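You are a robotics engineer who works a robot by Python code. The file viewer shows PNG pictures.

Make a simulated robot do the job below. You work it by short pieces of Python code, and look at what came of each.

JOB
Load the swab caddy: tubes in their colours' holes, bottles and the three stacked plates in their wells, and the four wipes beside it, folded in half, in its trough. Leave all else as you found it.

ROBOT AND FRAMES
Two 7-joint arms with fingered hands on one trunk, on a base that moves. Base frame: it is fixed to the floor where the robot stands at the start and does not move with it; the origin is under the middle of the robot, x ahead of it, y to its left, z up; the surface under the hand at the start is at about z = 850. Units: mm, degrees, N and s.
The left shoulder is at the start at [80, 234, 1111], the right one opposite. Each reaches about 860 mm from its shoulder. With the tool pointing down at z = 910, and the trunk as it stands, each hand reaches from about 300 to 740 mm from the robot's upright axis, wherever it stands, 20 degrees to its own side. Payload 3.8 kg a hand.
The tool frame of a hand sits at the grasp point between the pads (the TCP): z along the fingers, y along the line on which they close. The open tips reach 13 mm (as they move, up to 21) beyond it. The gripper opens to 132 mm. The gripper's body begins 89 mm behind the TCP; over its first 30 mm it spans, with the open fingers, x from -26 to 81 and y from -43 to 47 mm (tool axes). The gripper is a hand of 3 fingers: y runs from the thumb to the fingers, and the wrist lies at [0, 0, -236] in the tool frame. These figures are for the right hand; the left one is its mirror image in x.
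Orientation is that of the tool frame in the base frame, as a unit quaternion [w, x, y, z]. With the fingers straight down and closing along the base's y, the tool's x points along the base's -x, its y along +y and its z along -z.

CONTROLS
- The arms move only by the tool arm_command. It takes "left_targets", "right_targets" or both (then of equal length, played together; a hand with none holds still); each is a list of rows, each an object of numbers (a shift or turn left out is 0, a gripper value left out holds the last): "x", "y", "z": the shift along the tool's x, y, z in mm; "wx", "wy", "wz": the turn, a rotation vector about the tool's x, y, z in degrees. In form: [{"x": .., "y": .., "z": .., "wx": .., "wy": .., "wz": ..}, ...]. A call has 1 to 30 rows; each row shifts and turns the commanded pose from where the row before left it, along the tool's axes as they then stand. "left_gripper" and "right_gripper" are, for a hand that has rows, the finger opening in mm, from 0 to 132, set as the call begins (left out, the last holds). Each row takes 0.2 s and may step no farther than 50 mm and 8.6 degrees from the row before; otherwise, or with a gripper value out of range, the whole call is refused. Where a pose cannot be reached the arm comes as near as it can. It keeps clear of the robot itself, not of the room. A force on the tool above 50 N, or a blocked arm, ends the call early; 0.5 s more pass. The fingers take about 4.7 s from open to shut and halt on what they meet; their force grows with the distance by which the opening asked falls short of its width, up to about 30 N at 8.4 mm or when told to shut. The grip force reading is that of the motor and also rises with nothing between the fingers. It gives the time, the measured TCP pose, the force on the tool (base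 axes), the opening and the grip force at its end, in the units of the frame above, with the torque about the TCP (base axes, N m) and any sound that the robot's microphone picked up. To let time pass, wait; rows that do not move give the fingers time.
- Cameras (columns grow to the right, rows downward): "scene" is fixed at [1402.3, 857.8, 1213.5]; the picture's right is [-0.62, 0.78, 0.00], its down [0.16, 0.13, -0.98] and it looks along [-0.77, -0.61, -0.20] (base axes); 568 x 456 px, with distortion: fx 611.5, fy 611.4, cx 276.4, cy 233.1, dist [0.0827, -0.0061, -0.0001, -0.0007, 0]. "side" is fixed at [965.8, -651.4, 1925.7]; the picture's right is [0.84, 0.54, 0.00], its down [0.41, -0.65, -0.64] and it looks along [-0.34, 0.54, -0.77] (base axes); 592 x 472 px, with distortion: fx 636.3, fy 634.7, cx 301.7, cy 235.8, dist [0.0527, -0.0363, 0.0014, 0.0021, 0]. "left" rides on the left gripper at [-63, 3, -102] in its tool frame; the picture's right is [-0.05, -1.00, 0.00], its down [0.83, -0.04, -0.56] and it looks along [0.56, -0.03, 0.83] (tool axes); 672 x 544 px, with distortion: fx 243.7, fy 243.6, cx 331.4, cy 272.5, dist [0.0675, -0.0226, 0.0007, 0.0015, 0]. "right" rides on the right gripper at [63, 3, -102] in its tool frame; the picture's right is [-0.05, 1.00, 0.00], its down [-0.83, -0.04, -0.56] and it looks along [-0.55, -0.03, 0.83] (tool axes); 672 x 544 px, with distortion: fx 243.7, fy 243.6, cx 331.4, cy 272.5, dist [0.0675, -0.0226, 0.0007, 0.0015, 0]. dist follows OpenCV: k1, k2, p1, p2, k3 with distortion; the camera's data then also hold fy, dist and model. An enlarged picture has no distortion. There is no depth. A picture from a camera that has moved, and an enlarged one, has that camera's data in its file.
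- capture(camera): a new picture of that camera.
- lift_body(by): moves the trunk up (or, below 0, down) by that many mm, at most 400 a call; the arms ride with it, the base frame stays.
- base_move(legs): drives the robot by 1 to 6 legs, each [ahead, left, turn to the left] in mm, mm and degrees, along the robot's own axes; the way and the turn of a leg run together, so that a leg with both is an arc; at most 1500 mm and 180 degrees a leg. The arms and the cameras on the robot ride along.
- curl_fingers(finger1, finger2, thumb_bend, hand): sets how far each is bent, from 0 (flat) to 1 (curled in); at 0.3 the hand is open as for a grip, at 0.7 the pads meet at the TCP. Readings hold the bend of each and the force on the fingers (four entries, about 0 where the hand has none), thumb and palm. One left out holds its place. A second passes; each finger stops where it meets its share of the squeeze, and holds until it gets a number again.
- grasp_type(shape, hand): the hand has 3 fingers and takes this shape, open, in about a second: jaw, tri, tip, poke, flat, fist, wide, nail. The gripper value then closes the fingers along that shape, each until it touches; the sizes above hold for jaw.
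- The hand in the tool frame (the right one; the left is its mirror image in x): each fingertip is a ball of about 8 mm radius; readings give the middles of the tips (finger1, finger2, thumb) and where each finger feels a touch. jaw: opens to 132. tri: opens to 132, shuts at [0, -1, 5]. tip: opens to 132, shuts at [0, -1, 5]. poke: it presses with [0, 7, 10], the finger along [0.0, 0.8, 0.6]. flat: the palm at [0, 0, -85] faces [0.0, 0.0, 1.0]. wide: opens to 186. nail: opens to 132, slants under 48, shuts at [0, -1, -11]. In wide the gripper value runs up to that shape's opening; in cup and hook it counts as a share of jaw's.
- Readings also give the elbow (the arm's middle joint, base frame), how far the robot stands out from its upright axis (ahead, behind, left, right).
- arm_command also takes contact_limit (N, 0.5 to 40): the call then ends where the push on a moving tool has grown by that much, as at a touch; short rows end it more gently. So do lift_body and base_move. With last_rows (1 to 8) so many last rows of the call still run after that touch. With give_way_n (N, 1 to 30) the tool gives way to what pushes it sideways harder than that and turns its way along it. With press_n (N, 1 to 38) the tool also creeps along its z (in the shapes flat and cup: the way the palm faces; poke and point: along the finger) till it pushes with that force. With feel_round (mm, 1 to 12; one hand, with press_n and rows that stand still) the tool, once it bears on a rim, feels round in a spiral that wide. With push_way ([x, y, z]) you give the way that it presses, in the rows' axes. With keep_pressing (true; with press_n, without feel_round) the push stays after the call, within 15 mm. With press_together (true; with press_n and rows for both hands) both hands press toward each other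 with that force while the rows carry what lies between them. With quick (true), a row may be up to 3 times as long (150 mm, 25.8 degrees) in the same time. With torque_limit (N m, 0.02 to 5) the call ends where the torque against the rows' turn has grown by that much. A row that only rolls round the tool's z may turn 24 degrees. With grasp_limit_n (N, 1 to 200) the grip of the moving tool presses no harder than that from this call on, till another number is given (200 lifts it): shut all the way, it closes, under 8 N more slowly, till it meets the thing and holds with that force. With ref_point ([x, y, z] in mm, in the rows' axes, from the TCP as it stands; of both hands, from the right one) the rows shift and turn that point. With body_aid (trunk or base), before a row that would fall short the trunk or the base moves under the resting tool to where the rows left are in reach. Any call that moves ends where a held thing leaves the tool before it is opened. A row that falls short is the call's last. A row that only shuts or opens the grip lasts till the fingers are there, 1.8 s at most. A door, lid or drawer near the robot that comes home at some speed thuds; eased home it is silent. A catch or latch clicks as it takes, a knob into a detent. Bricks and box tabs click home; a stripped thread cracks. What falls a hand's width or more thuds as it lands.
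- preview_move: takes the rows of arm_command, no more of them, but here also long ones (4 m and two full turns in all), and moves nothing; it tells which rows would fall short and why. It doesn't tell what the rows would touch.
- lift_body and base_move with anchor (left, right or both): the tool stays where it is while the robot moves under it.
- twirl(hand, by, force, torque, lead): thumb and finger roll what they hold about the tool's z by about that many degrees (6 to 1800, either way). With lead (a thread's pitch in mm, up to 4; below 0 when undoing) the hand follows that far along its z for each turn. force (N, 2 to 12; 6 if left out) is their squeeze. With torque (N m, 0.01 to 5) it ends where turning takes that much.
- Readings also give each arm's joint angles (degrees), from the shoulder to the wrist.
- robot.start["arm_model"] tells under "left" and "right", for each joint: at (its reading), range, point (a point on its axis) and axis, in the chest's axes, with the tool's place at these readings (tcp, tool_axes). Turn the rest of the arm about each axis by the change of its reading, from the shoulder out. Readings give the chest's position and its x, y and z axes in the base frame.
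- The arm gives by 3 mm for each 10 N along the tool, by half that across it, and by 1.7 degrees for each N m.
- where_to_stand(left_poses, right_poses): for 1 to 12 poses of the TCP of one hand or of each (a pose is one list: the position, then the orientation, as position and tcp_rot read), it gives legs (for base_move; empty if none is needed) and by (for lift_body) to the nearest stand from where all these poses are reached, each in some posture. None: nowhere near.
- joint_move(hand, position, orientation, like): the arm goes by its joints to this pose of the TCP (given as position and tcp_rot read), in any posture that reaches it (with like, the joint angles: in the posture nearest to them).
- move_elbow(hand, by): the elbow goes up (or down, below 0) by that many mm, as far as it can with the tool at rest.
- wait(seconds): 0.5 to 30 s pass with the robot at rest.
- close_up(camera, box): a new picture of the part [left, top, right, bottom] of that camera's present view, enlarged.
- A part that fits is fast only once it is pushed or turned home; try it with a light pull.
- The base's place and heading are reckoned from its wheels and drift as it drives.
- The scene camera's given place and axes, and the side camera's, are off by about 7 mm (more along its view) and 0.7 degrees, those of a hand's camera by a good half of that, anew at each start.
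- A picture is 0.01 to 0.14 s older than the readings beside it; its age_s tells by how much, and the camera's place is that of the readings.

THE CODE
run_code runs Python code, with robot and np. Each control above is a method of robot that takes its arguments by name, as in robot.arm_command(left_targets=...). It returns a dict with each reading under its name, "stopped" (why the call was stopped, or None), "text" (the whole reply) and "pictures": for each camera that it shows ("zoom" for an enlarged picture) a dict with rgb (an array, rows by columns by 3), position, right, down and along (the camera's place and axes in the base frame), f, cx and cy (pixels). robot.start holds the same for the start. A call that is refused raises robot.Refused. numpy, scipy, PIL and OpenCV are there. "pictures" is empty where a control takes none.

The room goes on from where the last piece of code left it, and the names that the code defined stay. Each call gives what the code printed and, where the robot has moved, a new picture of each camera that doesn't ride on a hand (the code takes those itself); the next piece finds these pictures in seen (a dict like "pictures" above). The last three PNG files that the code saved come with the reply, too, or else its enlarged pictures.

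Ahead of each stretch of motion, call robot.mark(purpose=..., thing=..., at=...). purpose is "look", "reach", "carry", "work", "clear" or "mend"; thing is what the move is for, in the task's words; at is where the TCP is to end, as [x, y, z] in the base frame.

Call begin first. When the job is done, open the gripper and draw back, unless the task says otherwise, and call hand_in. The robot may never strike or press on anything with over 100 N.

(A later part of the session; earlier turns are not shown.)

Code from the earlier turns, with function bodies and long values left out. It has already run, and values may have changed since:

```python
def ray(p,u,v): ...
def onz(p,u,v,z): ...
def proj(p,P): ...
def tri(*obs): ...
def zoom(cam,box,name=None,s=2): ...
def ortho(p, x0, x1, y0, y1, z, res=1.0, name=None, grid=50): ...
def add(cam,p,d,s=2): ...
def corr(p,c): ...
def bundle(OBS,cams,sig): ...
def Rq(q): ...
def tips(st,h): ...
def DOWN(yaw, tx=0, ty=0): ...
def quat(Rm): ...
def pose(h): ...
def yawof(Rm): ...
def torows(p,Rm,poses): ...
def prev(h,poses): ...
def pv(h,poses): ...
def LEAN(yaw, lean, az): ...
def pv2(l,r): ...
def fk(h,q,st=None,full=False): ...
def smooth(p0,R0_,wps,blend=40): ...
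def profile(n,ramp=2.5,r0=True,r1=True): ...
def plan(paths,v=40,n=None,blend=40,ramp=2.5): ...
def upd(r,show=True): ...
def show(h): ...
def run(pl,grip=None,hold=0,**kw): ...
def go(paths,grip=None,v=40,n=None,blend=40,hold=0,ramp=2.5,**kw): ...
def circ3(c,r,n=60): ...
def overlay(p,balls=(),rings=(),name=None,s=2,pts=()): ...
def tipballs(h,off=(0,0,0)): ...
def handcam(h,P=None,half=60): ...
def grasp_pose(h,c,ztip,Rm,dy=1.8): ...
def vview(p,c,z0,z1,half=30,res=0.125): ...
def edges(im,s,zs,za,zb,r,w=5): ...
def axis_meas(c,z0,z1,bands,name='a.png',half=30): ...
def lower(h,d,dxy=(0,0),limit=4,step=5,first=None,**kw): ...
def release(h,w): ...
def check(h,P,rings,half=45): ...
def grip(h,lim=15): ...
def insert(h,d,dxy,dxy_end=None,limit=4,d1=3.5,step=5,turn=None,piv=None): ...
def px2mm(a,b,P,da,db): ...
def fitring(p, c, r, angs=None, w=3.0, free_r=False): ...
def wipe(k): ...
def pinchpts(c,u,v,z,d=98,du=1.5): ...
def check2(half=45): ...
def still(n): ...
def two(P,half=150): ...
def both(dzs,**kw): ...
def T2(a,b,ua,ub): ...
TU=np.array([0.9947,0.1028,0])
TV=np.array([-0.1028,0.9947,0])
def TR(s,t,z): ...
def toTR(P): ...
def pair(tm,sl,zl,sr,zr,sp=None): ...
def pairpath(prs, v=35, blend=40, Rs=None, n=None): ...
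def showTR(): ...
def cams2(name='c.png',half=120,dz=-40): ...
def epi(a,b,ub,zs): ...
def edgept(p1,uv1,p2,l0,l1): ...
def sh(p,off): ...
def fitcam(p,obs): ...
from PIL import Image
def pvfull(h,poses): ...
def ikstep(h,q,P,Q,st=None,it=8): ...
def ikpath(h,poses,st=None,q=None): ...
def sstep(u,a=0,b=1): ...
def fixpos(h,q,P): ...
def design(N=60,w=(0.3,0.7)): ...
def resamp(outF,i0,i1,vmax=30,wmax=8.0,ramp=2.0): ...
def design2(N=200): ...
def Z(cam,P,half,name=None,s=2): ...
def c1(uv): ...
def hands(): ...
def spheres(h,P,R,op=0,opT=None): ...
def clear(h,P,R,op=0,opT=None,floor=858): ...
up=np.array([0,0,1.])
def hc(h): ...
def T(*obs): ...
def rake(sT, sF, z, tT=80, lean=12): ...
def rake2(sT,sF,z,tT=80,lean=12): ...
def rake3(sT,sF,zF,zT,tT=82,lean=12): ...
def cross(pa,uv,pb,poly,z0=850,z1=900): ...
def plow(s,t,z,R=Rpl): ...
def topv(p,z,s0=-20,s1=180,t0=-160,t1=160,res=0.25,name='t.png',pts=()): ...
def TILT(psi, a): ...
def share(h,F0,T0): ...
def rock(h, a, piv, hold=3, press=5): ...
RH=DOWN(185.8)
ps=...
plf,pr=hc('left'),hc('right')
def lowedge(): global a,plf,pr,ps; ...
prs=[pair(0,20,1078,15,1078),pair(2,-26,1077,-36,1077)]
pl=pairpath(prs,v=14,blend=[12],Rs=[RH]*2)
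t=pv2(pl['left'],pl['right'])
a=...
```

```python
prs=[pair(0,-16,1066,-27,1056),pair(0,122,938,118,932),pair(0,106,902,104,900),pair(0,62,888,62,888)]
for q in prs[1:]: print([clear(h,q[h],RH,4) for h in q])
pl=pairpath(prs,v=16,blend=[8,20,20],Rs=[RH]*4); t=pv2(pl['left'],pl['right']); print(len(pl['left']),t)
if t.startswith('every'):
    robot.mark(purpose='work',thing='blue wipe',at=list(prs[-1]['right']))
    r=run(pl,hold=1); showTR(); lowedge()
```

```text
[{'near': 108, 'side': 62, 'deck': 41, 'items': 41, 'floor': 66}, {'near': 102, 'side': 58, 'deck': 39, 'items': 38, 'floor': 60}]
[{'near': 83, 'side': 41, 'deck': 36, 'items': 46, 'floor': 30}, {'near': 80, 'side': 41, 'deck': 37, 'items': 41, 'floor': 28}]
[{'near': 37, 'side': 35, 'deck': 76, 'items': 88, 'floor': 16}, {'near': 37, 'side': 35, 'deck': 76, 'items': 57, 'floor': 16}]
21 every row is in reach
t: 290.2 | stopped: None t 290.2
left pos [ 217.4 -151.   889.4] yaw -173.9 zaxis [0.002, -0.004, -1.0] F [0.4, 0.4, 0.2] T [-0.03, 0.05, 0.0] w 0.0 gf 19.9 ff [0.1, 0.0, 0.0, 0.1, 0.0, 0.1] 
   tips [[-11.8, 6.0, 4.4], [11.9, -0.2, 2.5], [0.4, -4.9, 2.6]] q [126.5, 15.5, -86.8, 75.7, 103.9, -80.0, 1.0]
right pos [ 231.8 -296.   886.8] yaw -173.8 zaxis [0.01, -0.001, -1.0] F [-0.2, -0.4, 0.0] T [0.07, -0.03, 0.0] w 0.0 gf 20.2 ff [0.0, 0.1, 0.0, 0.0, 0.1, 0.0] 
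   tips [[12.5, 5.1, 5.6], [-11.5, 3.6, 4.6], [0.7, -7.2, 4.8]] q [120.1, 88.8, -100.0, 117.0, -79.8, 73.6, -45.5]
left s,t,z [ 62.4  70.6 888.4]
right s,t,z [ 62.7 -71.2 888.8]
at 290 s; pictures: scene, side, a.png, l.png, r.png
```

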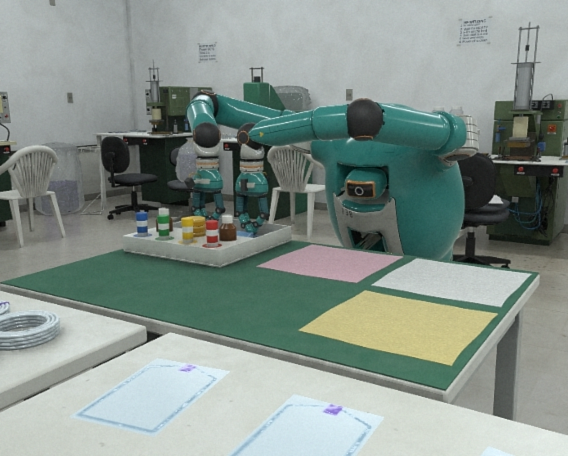

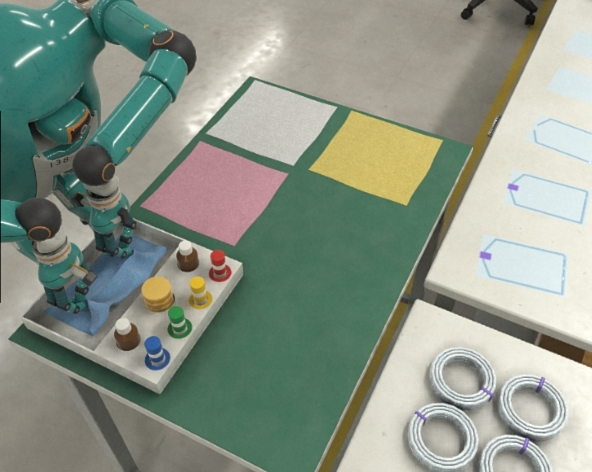

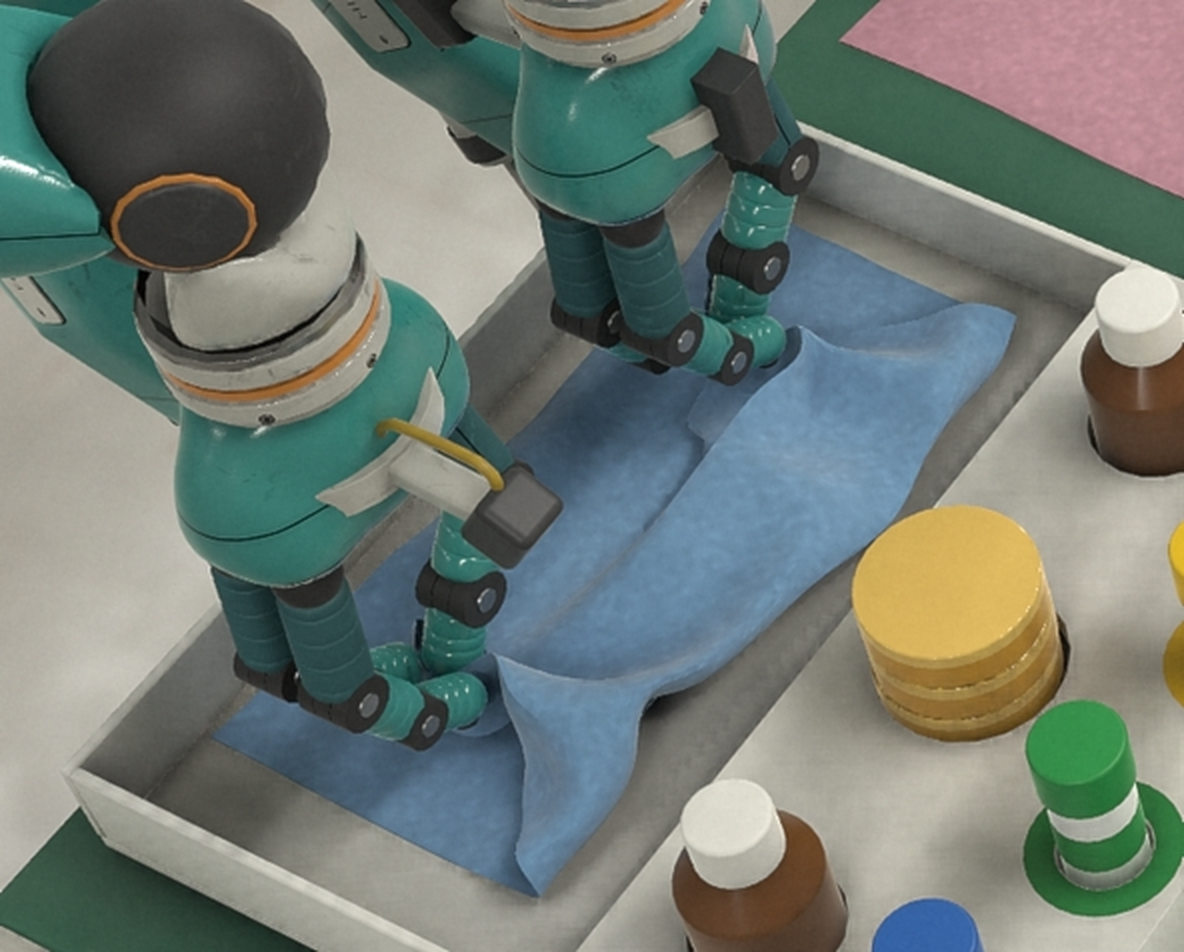

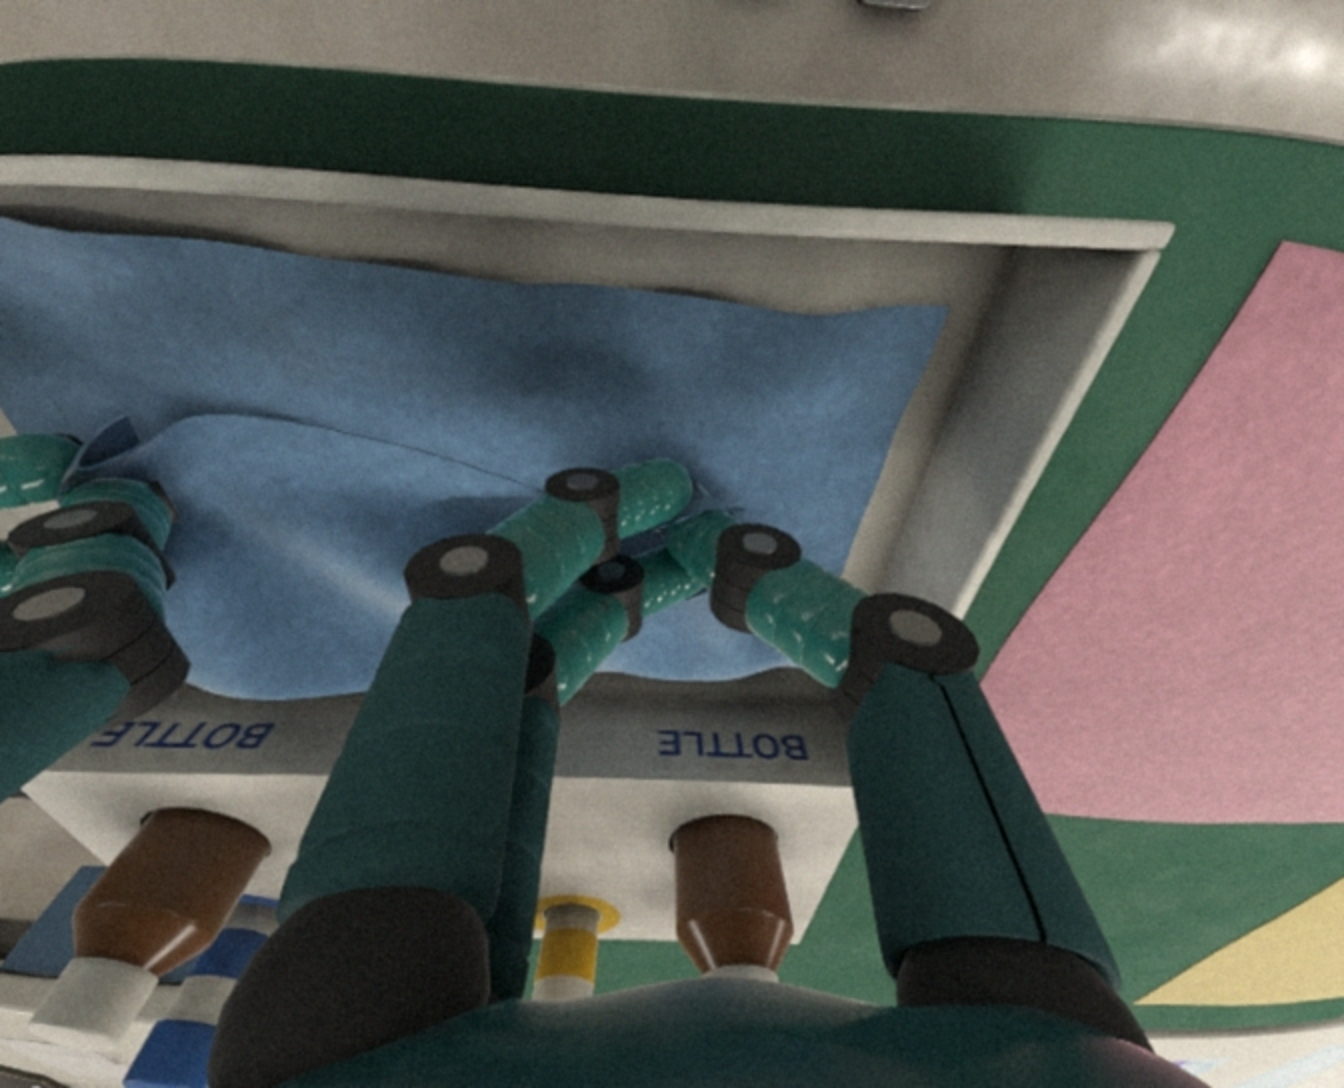

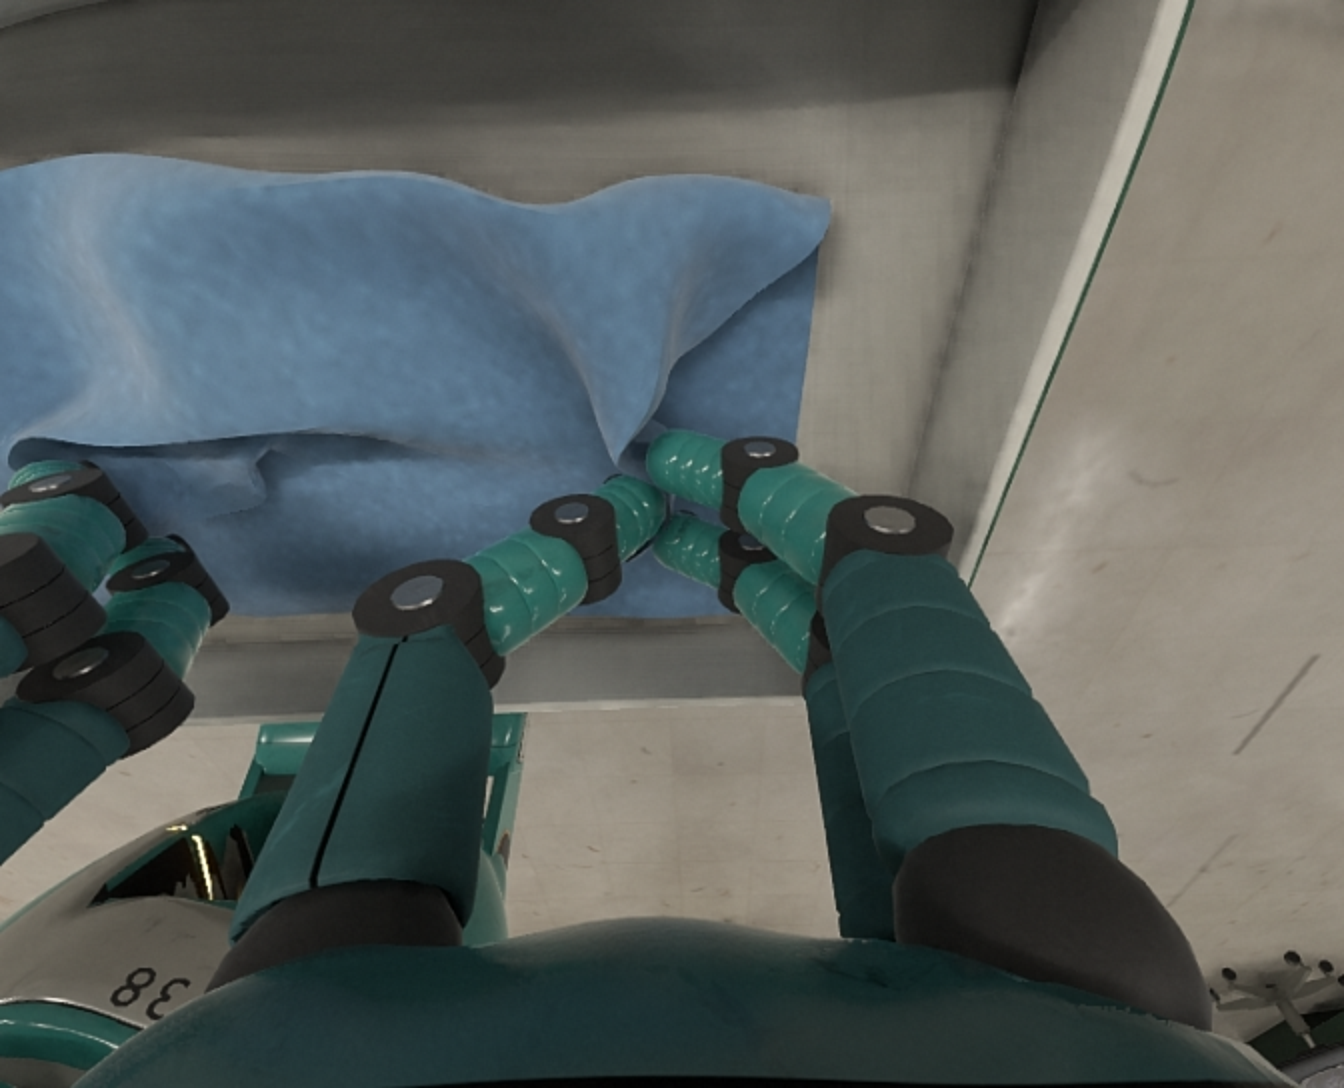

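```python
print('BR',toTR(onz(a,*c1((213,738)),859)))
for uv in((0,217),(200,240),(400,266),(620,287),(820,316),(947,307)): print('edge',toTR(onz(plf,*c1(uv),859)))
print('foldR',T((a,(537,895)),(pr,(830,203))),toTR(onz(a,*c1((537,895)),862)))
print('foldL',toTR(onz(a,*c1((1015,318)),865)))
for uv in((690,176),(550,207),(400,172),(260,175),(110,155)): print('fold',toTR(onz(pr,*c1(uv),865)))
for uv in((200,417),(330,427),(450,460),(530,492)): print('topedge',toTR(onz(plf,*c1(uv),866)))
a2=Z('side',TR(80,60,875),70,'a.png')
z=robot.close_up(camera='left',box=[180,170,480,413])['pictures']['zoom']; Image.fromarray(z['rgb']).resize((1344,1088),Image.BICUBIC).save('l.png')
z=robot.close_up(camera='right',box=[0,130,240,324])['pictures']['zoom']; Image.fromarray(z['rgb']).resize((1344,1088),Image.BICUBIC).save('r.png')
```

```text
BR [   1.2 -108.3  859. ]
edge [ 10.4 -77.7 859. ]
edge [ 12.9 -35.1 859. ]
edge [ 14.8   7.4 859. ]
edge [ 15.5  57.8 859. ]
edge [ 19.3 106.4 859. ]
edge [ 16.2 135.9 859. ]
foldR (array([ 124.6, -109.3,  862.6]), [0.9, 0.9]) [ 123.5 -109.7  862. ]
foldL [127.6 128.6 865. ]
fold [131.3 -79.  865. ]
fold [127.6 -49.6 865. ]
fold [134.2 -20.5 865. ]
fold [134.7   7.6 865. ]
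fold [139.3  35.7 865. ]
topedge [ 51.4 -47.4 866. ]
topedge [ 51.9 -16.3 866. ]
topedge [ 59.2  12.4 866. ]
topedge [ 67.7  33.  866. ]
at 290 s; pictures: a.png, l.png, r.png
```

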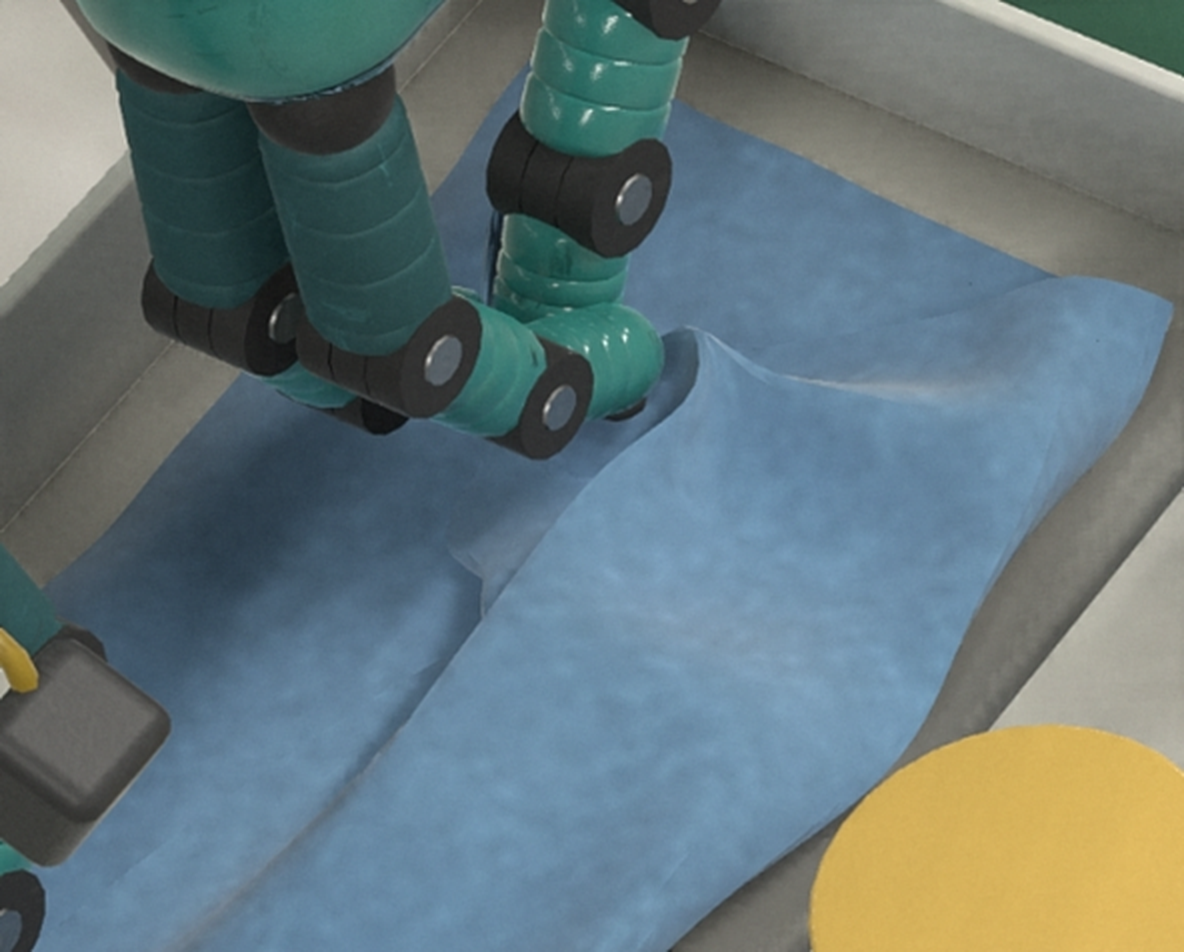

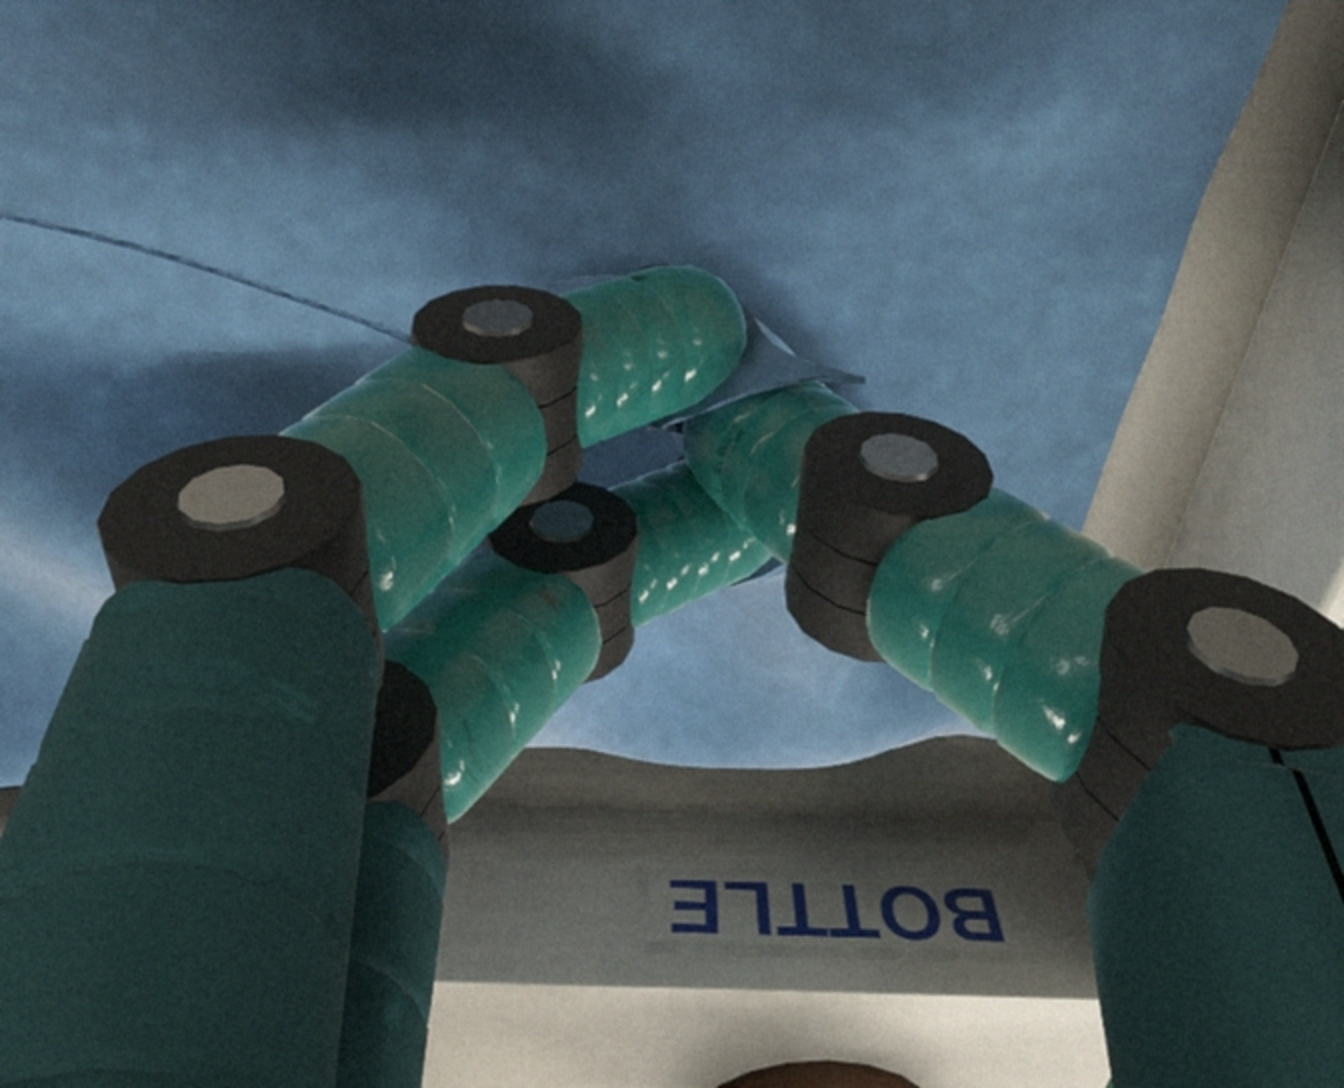

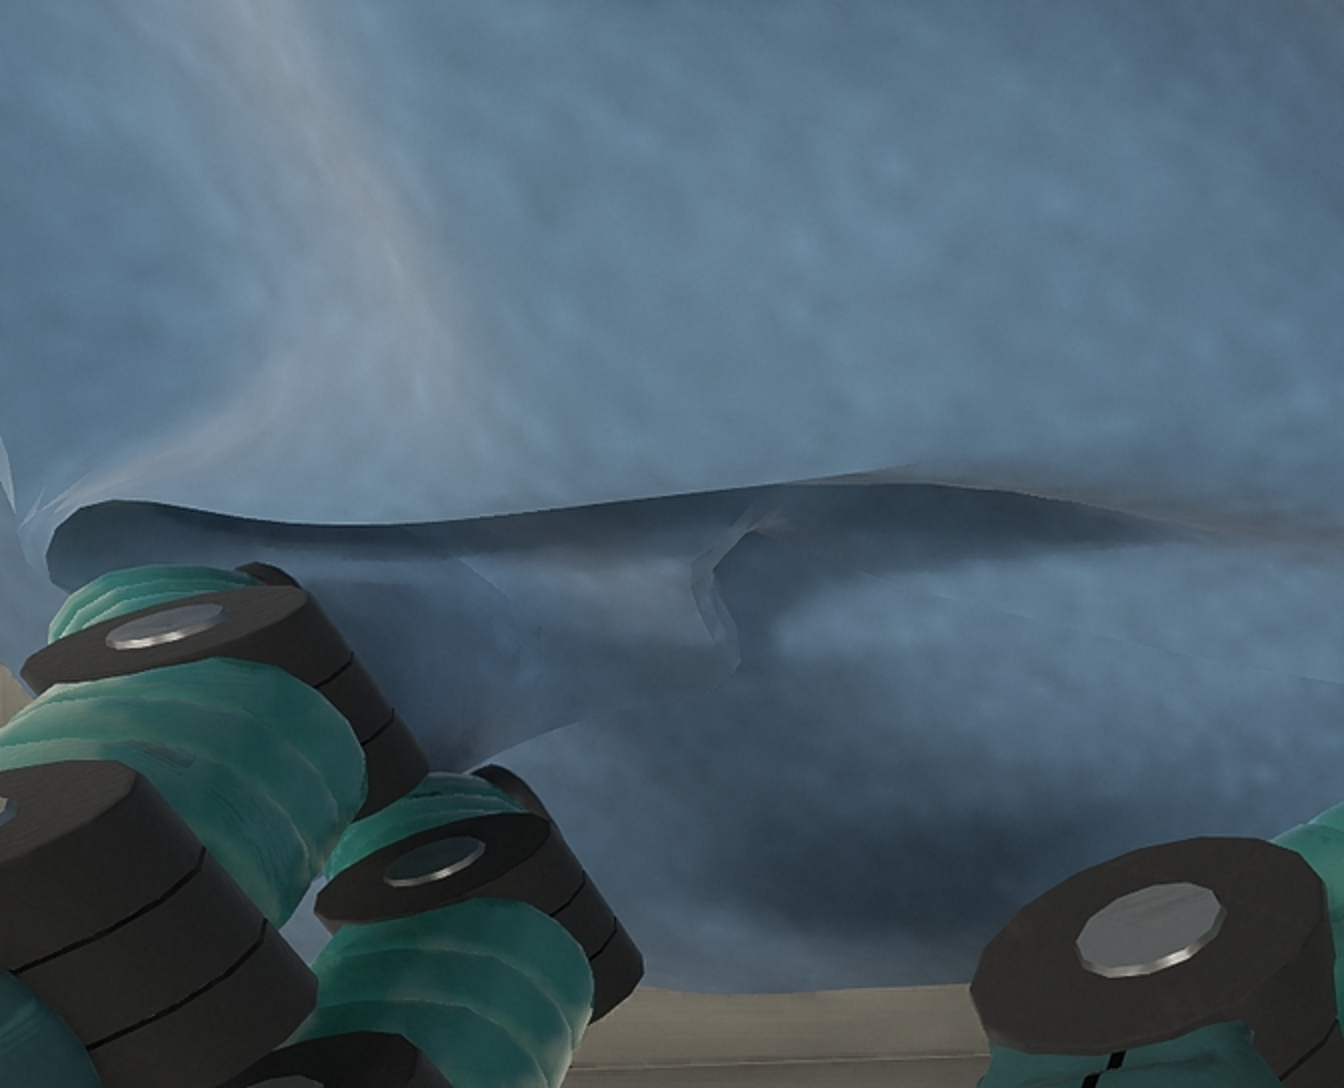

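```python
SP=162
prs=[pair(8,30,886,28,886)]
print([clear(h,prs[0][h],RH,4) for h in prs[0]])
pl=pairpath(prs,v=9,Rs=[RH]); t=pv2(pl['left'],pl['right']); print(len(pl['left']),t)
if t.startswith('every'):
    robot.mark(purpose='work',thing='blue wipe',at=list(prs[-1]['right']))
    r=run(pl,hold=1); showTR(); lowedge()
```

```text
[{'near': 5, 'side': 19, 'deck': 108, 'items': 118, 'floor': 14}, {'near': 3, 'side': 32, 'deck': 100, 'items': 84, 'floor': 14}]
7 every row is in reach
t: 292.0 | stopped: None t 292.0
left pos [ 183.8 -136.1  887.1] yaw -174.4 zaxis [-0.002, 0.002, -1.0] F [0.7, -0.3, 0.1] T [-0.07, 0.12, -0.02] w 0.0 gf 19.6 ff [0.1, 0.1, 0.1, 0.1, 0.0, 0.0] 
   tips [[-11.8, 6.0, 4.4], [12.2, -1.4, 3.6], [0.4, -4.9, 2.6]] q [126.5, 18.8, -86.5, 86.1, 102.9, -79.0, 7.7]
right pos [ 197.7 -300.6  884.3] yaw -174.3 zaxis [-0.002, 0.002, -1.0] F [-0.2, 0.6, 0.0] T [0.06, -0.04, 0.0] w 0.0 gf 20.0 ff [0.1, 0.0, 0.0, 0.0, 0.1, 0.1] 
   tips [[12.5, 5.1, 5.6], [-11.5, 3.6, 4.6], [0.7, -7.2, 4.8]] q [119.5, 93.5, -99.7, 123.8, -80.8, 73.7, -42.8]
left s,t,z [ 30.5  88.8 886.1]
right s,t,z [ 28.3 -72.3 886.3]
at 292 s; pictures: scene, side, a.png, l.png, r.png
```

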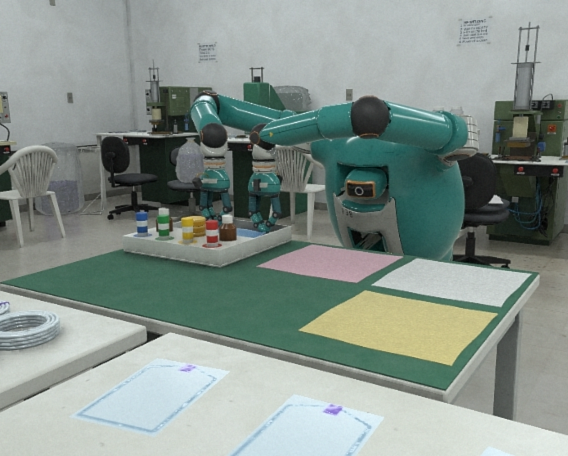

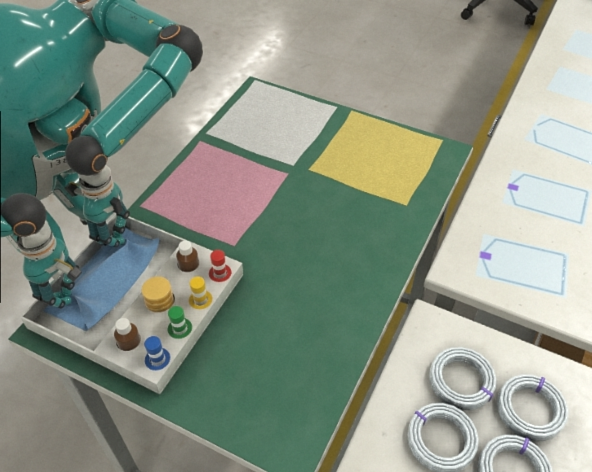

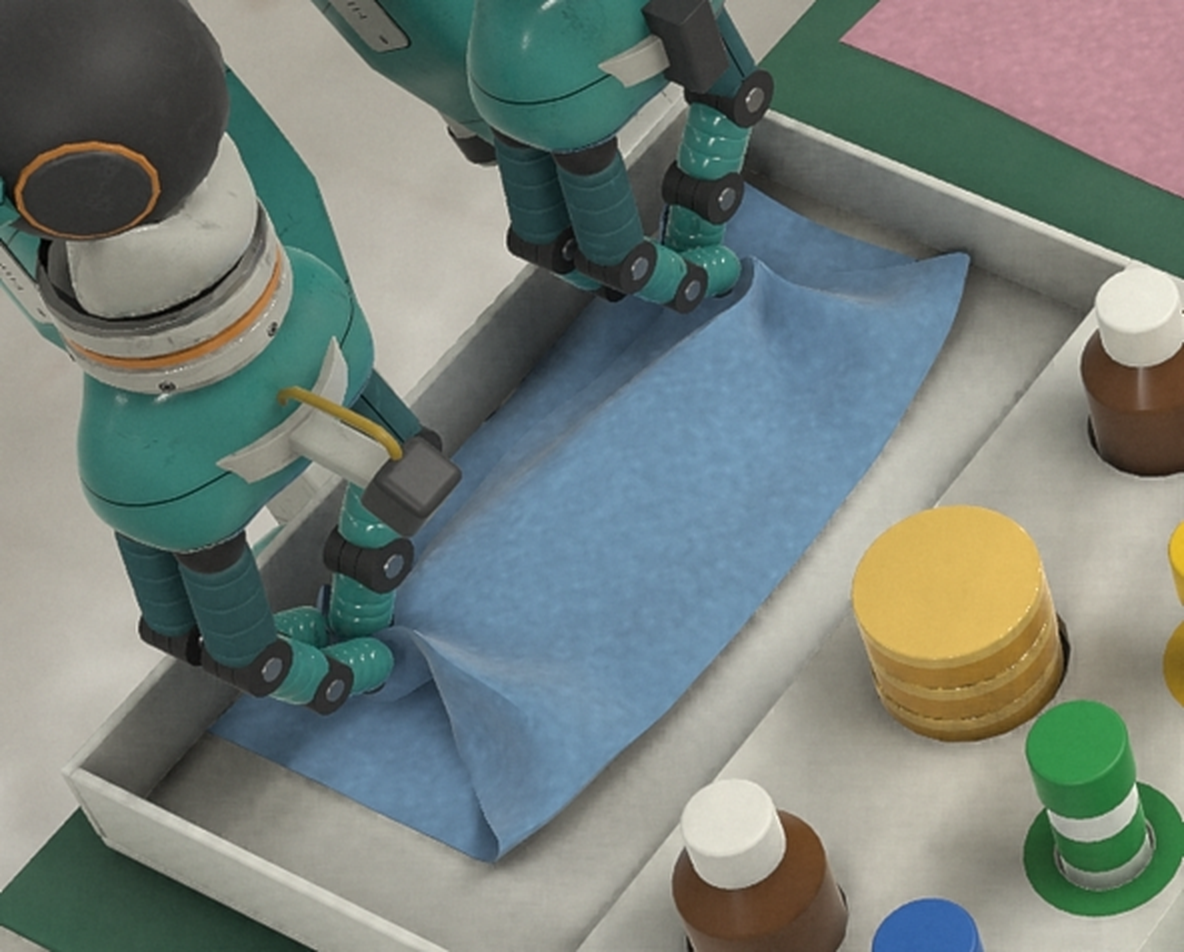

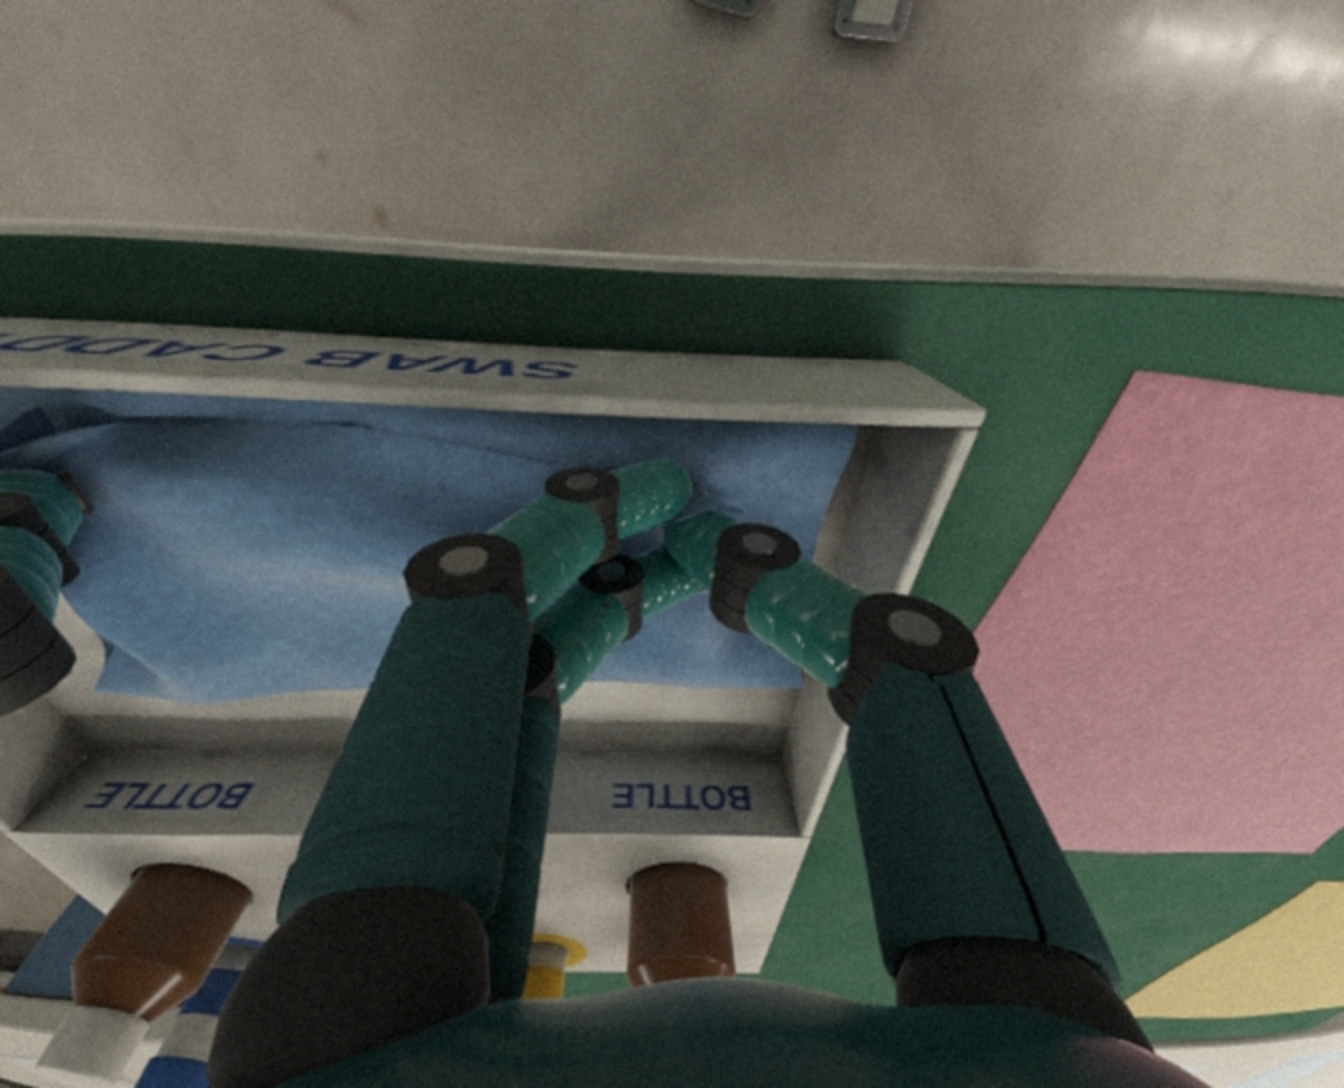

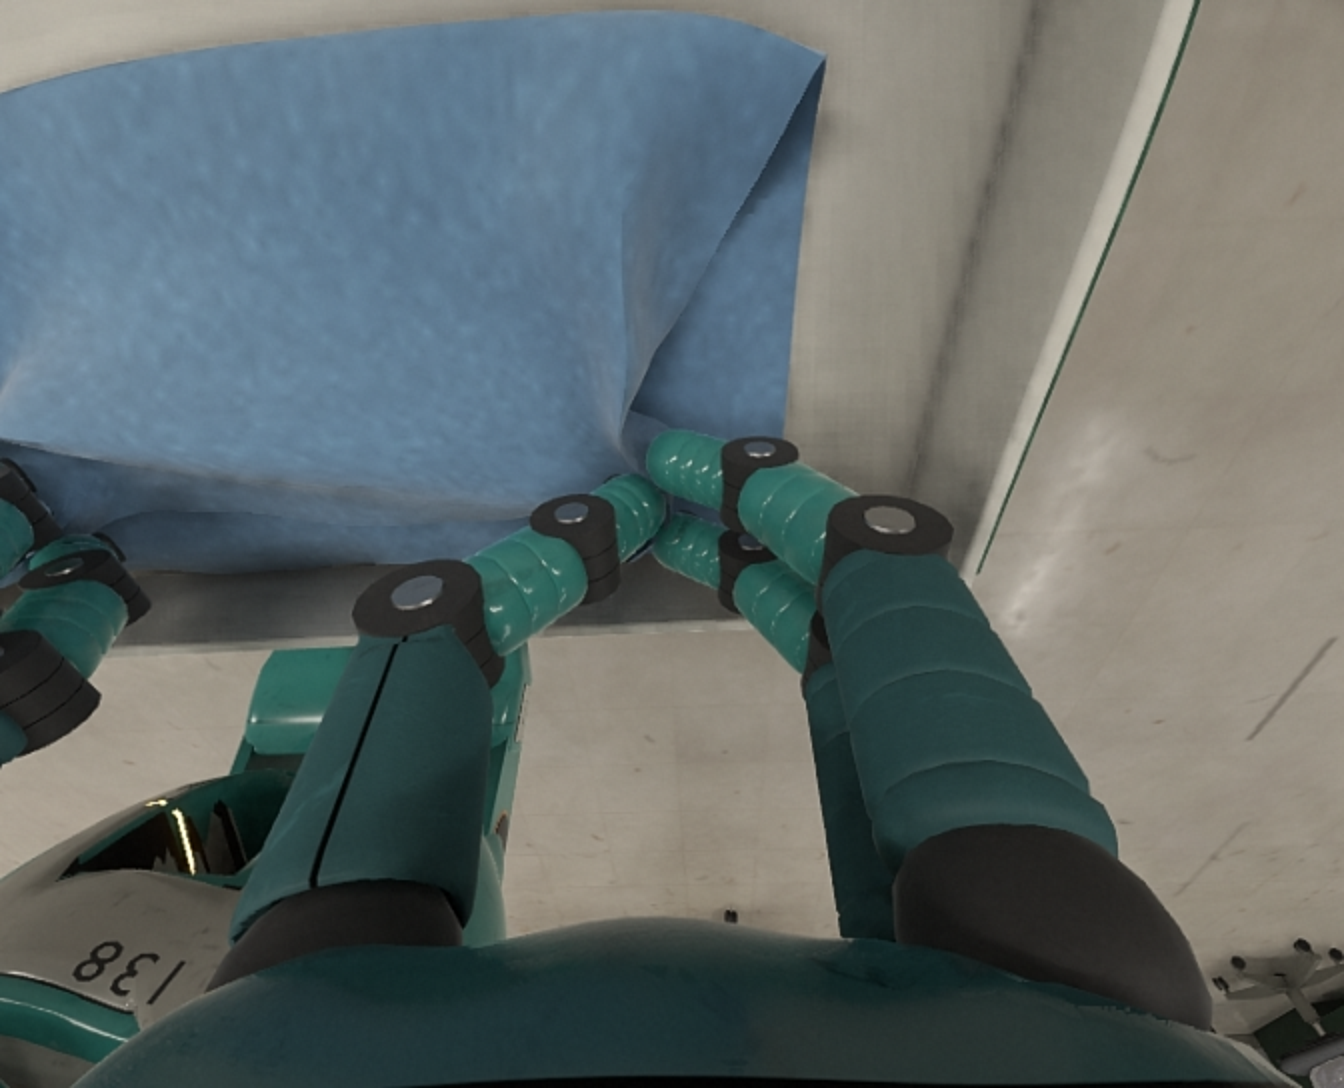

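```python
pL,RL=pose('left'); pR,RR=pose('right')
zs=[-2,-4,-5,-5,-5,-4,2,12,26,40,48]; ss=[0.5,1,2,3,3,3,3,3,4,5,6]
pl={'left':[(pL+up*z+TU*s,RH) for z,s in zip(zs,ss)],'right':[(pR+up*z+TU*s-TV*min(6,1.5*(i+1)),RH) for i,(z,s) in enumerate(zip(zs,ss))]}
for h in pl: print([min(v for k_,v in clear(h,p,R,26).items() if k_!='floor') for p,R in pl[h]])
robot.mark(purpose='clear',thing='blue wipe',at=list(pl['right'][-1][0]))
r=run(pl,grip={'left':18,'right':22}); lowedge()
```

```text
[6, 6, 7, 7, 7, 7, 9, 12, 18, 28, 35]
[3, 4, 5, 6, 6, 6, 7, 10, 16, 27, 34]
t: 294.7 | stopped: None t 294.7
left pos [ 189.3 -135.7  935. ] yaw -173.9 zaxis [0.002, -0.006, -1.0] F [0.8, 0.4, 0.5] T [-0.05, 0.12, 0.01] w 18.6 gf 0.0 ff [0.0, 0.1, 0.0, 0.1, 0.0, 0.0] 
   tips [[-11.7, 17.3, 4.7], [12.2, 16.9, 5.5], [-0.5, -18.9, 3.7]] q [130.1, 20.5, -83.7, 84.7, 106.6, -82.5, 6.3]
right pos [ 203.6 -306.2  932.3] yaw -174.4 zaxis [-0.002, -0.0, -1.0] F [-0.4, -0.3, -0.1] T [0.05, -0.06, 0.01] w 21.2 gf 0.0 ff [0.1, 0.1, 0.1, 0.0, 0.0, 0.0] 
   tips [[11.8, 19.1, 5.8], [-12.0, 20.3, 5.1], [-0.1, -19.8, 4.0]] q [123.0, 95.0, -95.5, 121.2, -75.5, 80.7, -45.7]
at 295 s; pictures: scene, side, a.png, l.png, r.png
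```

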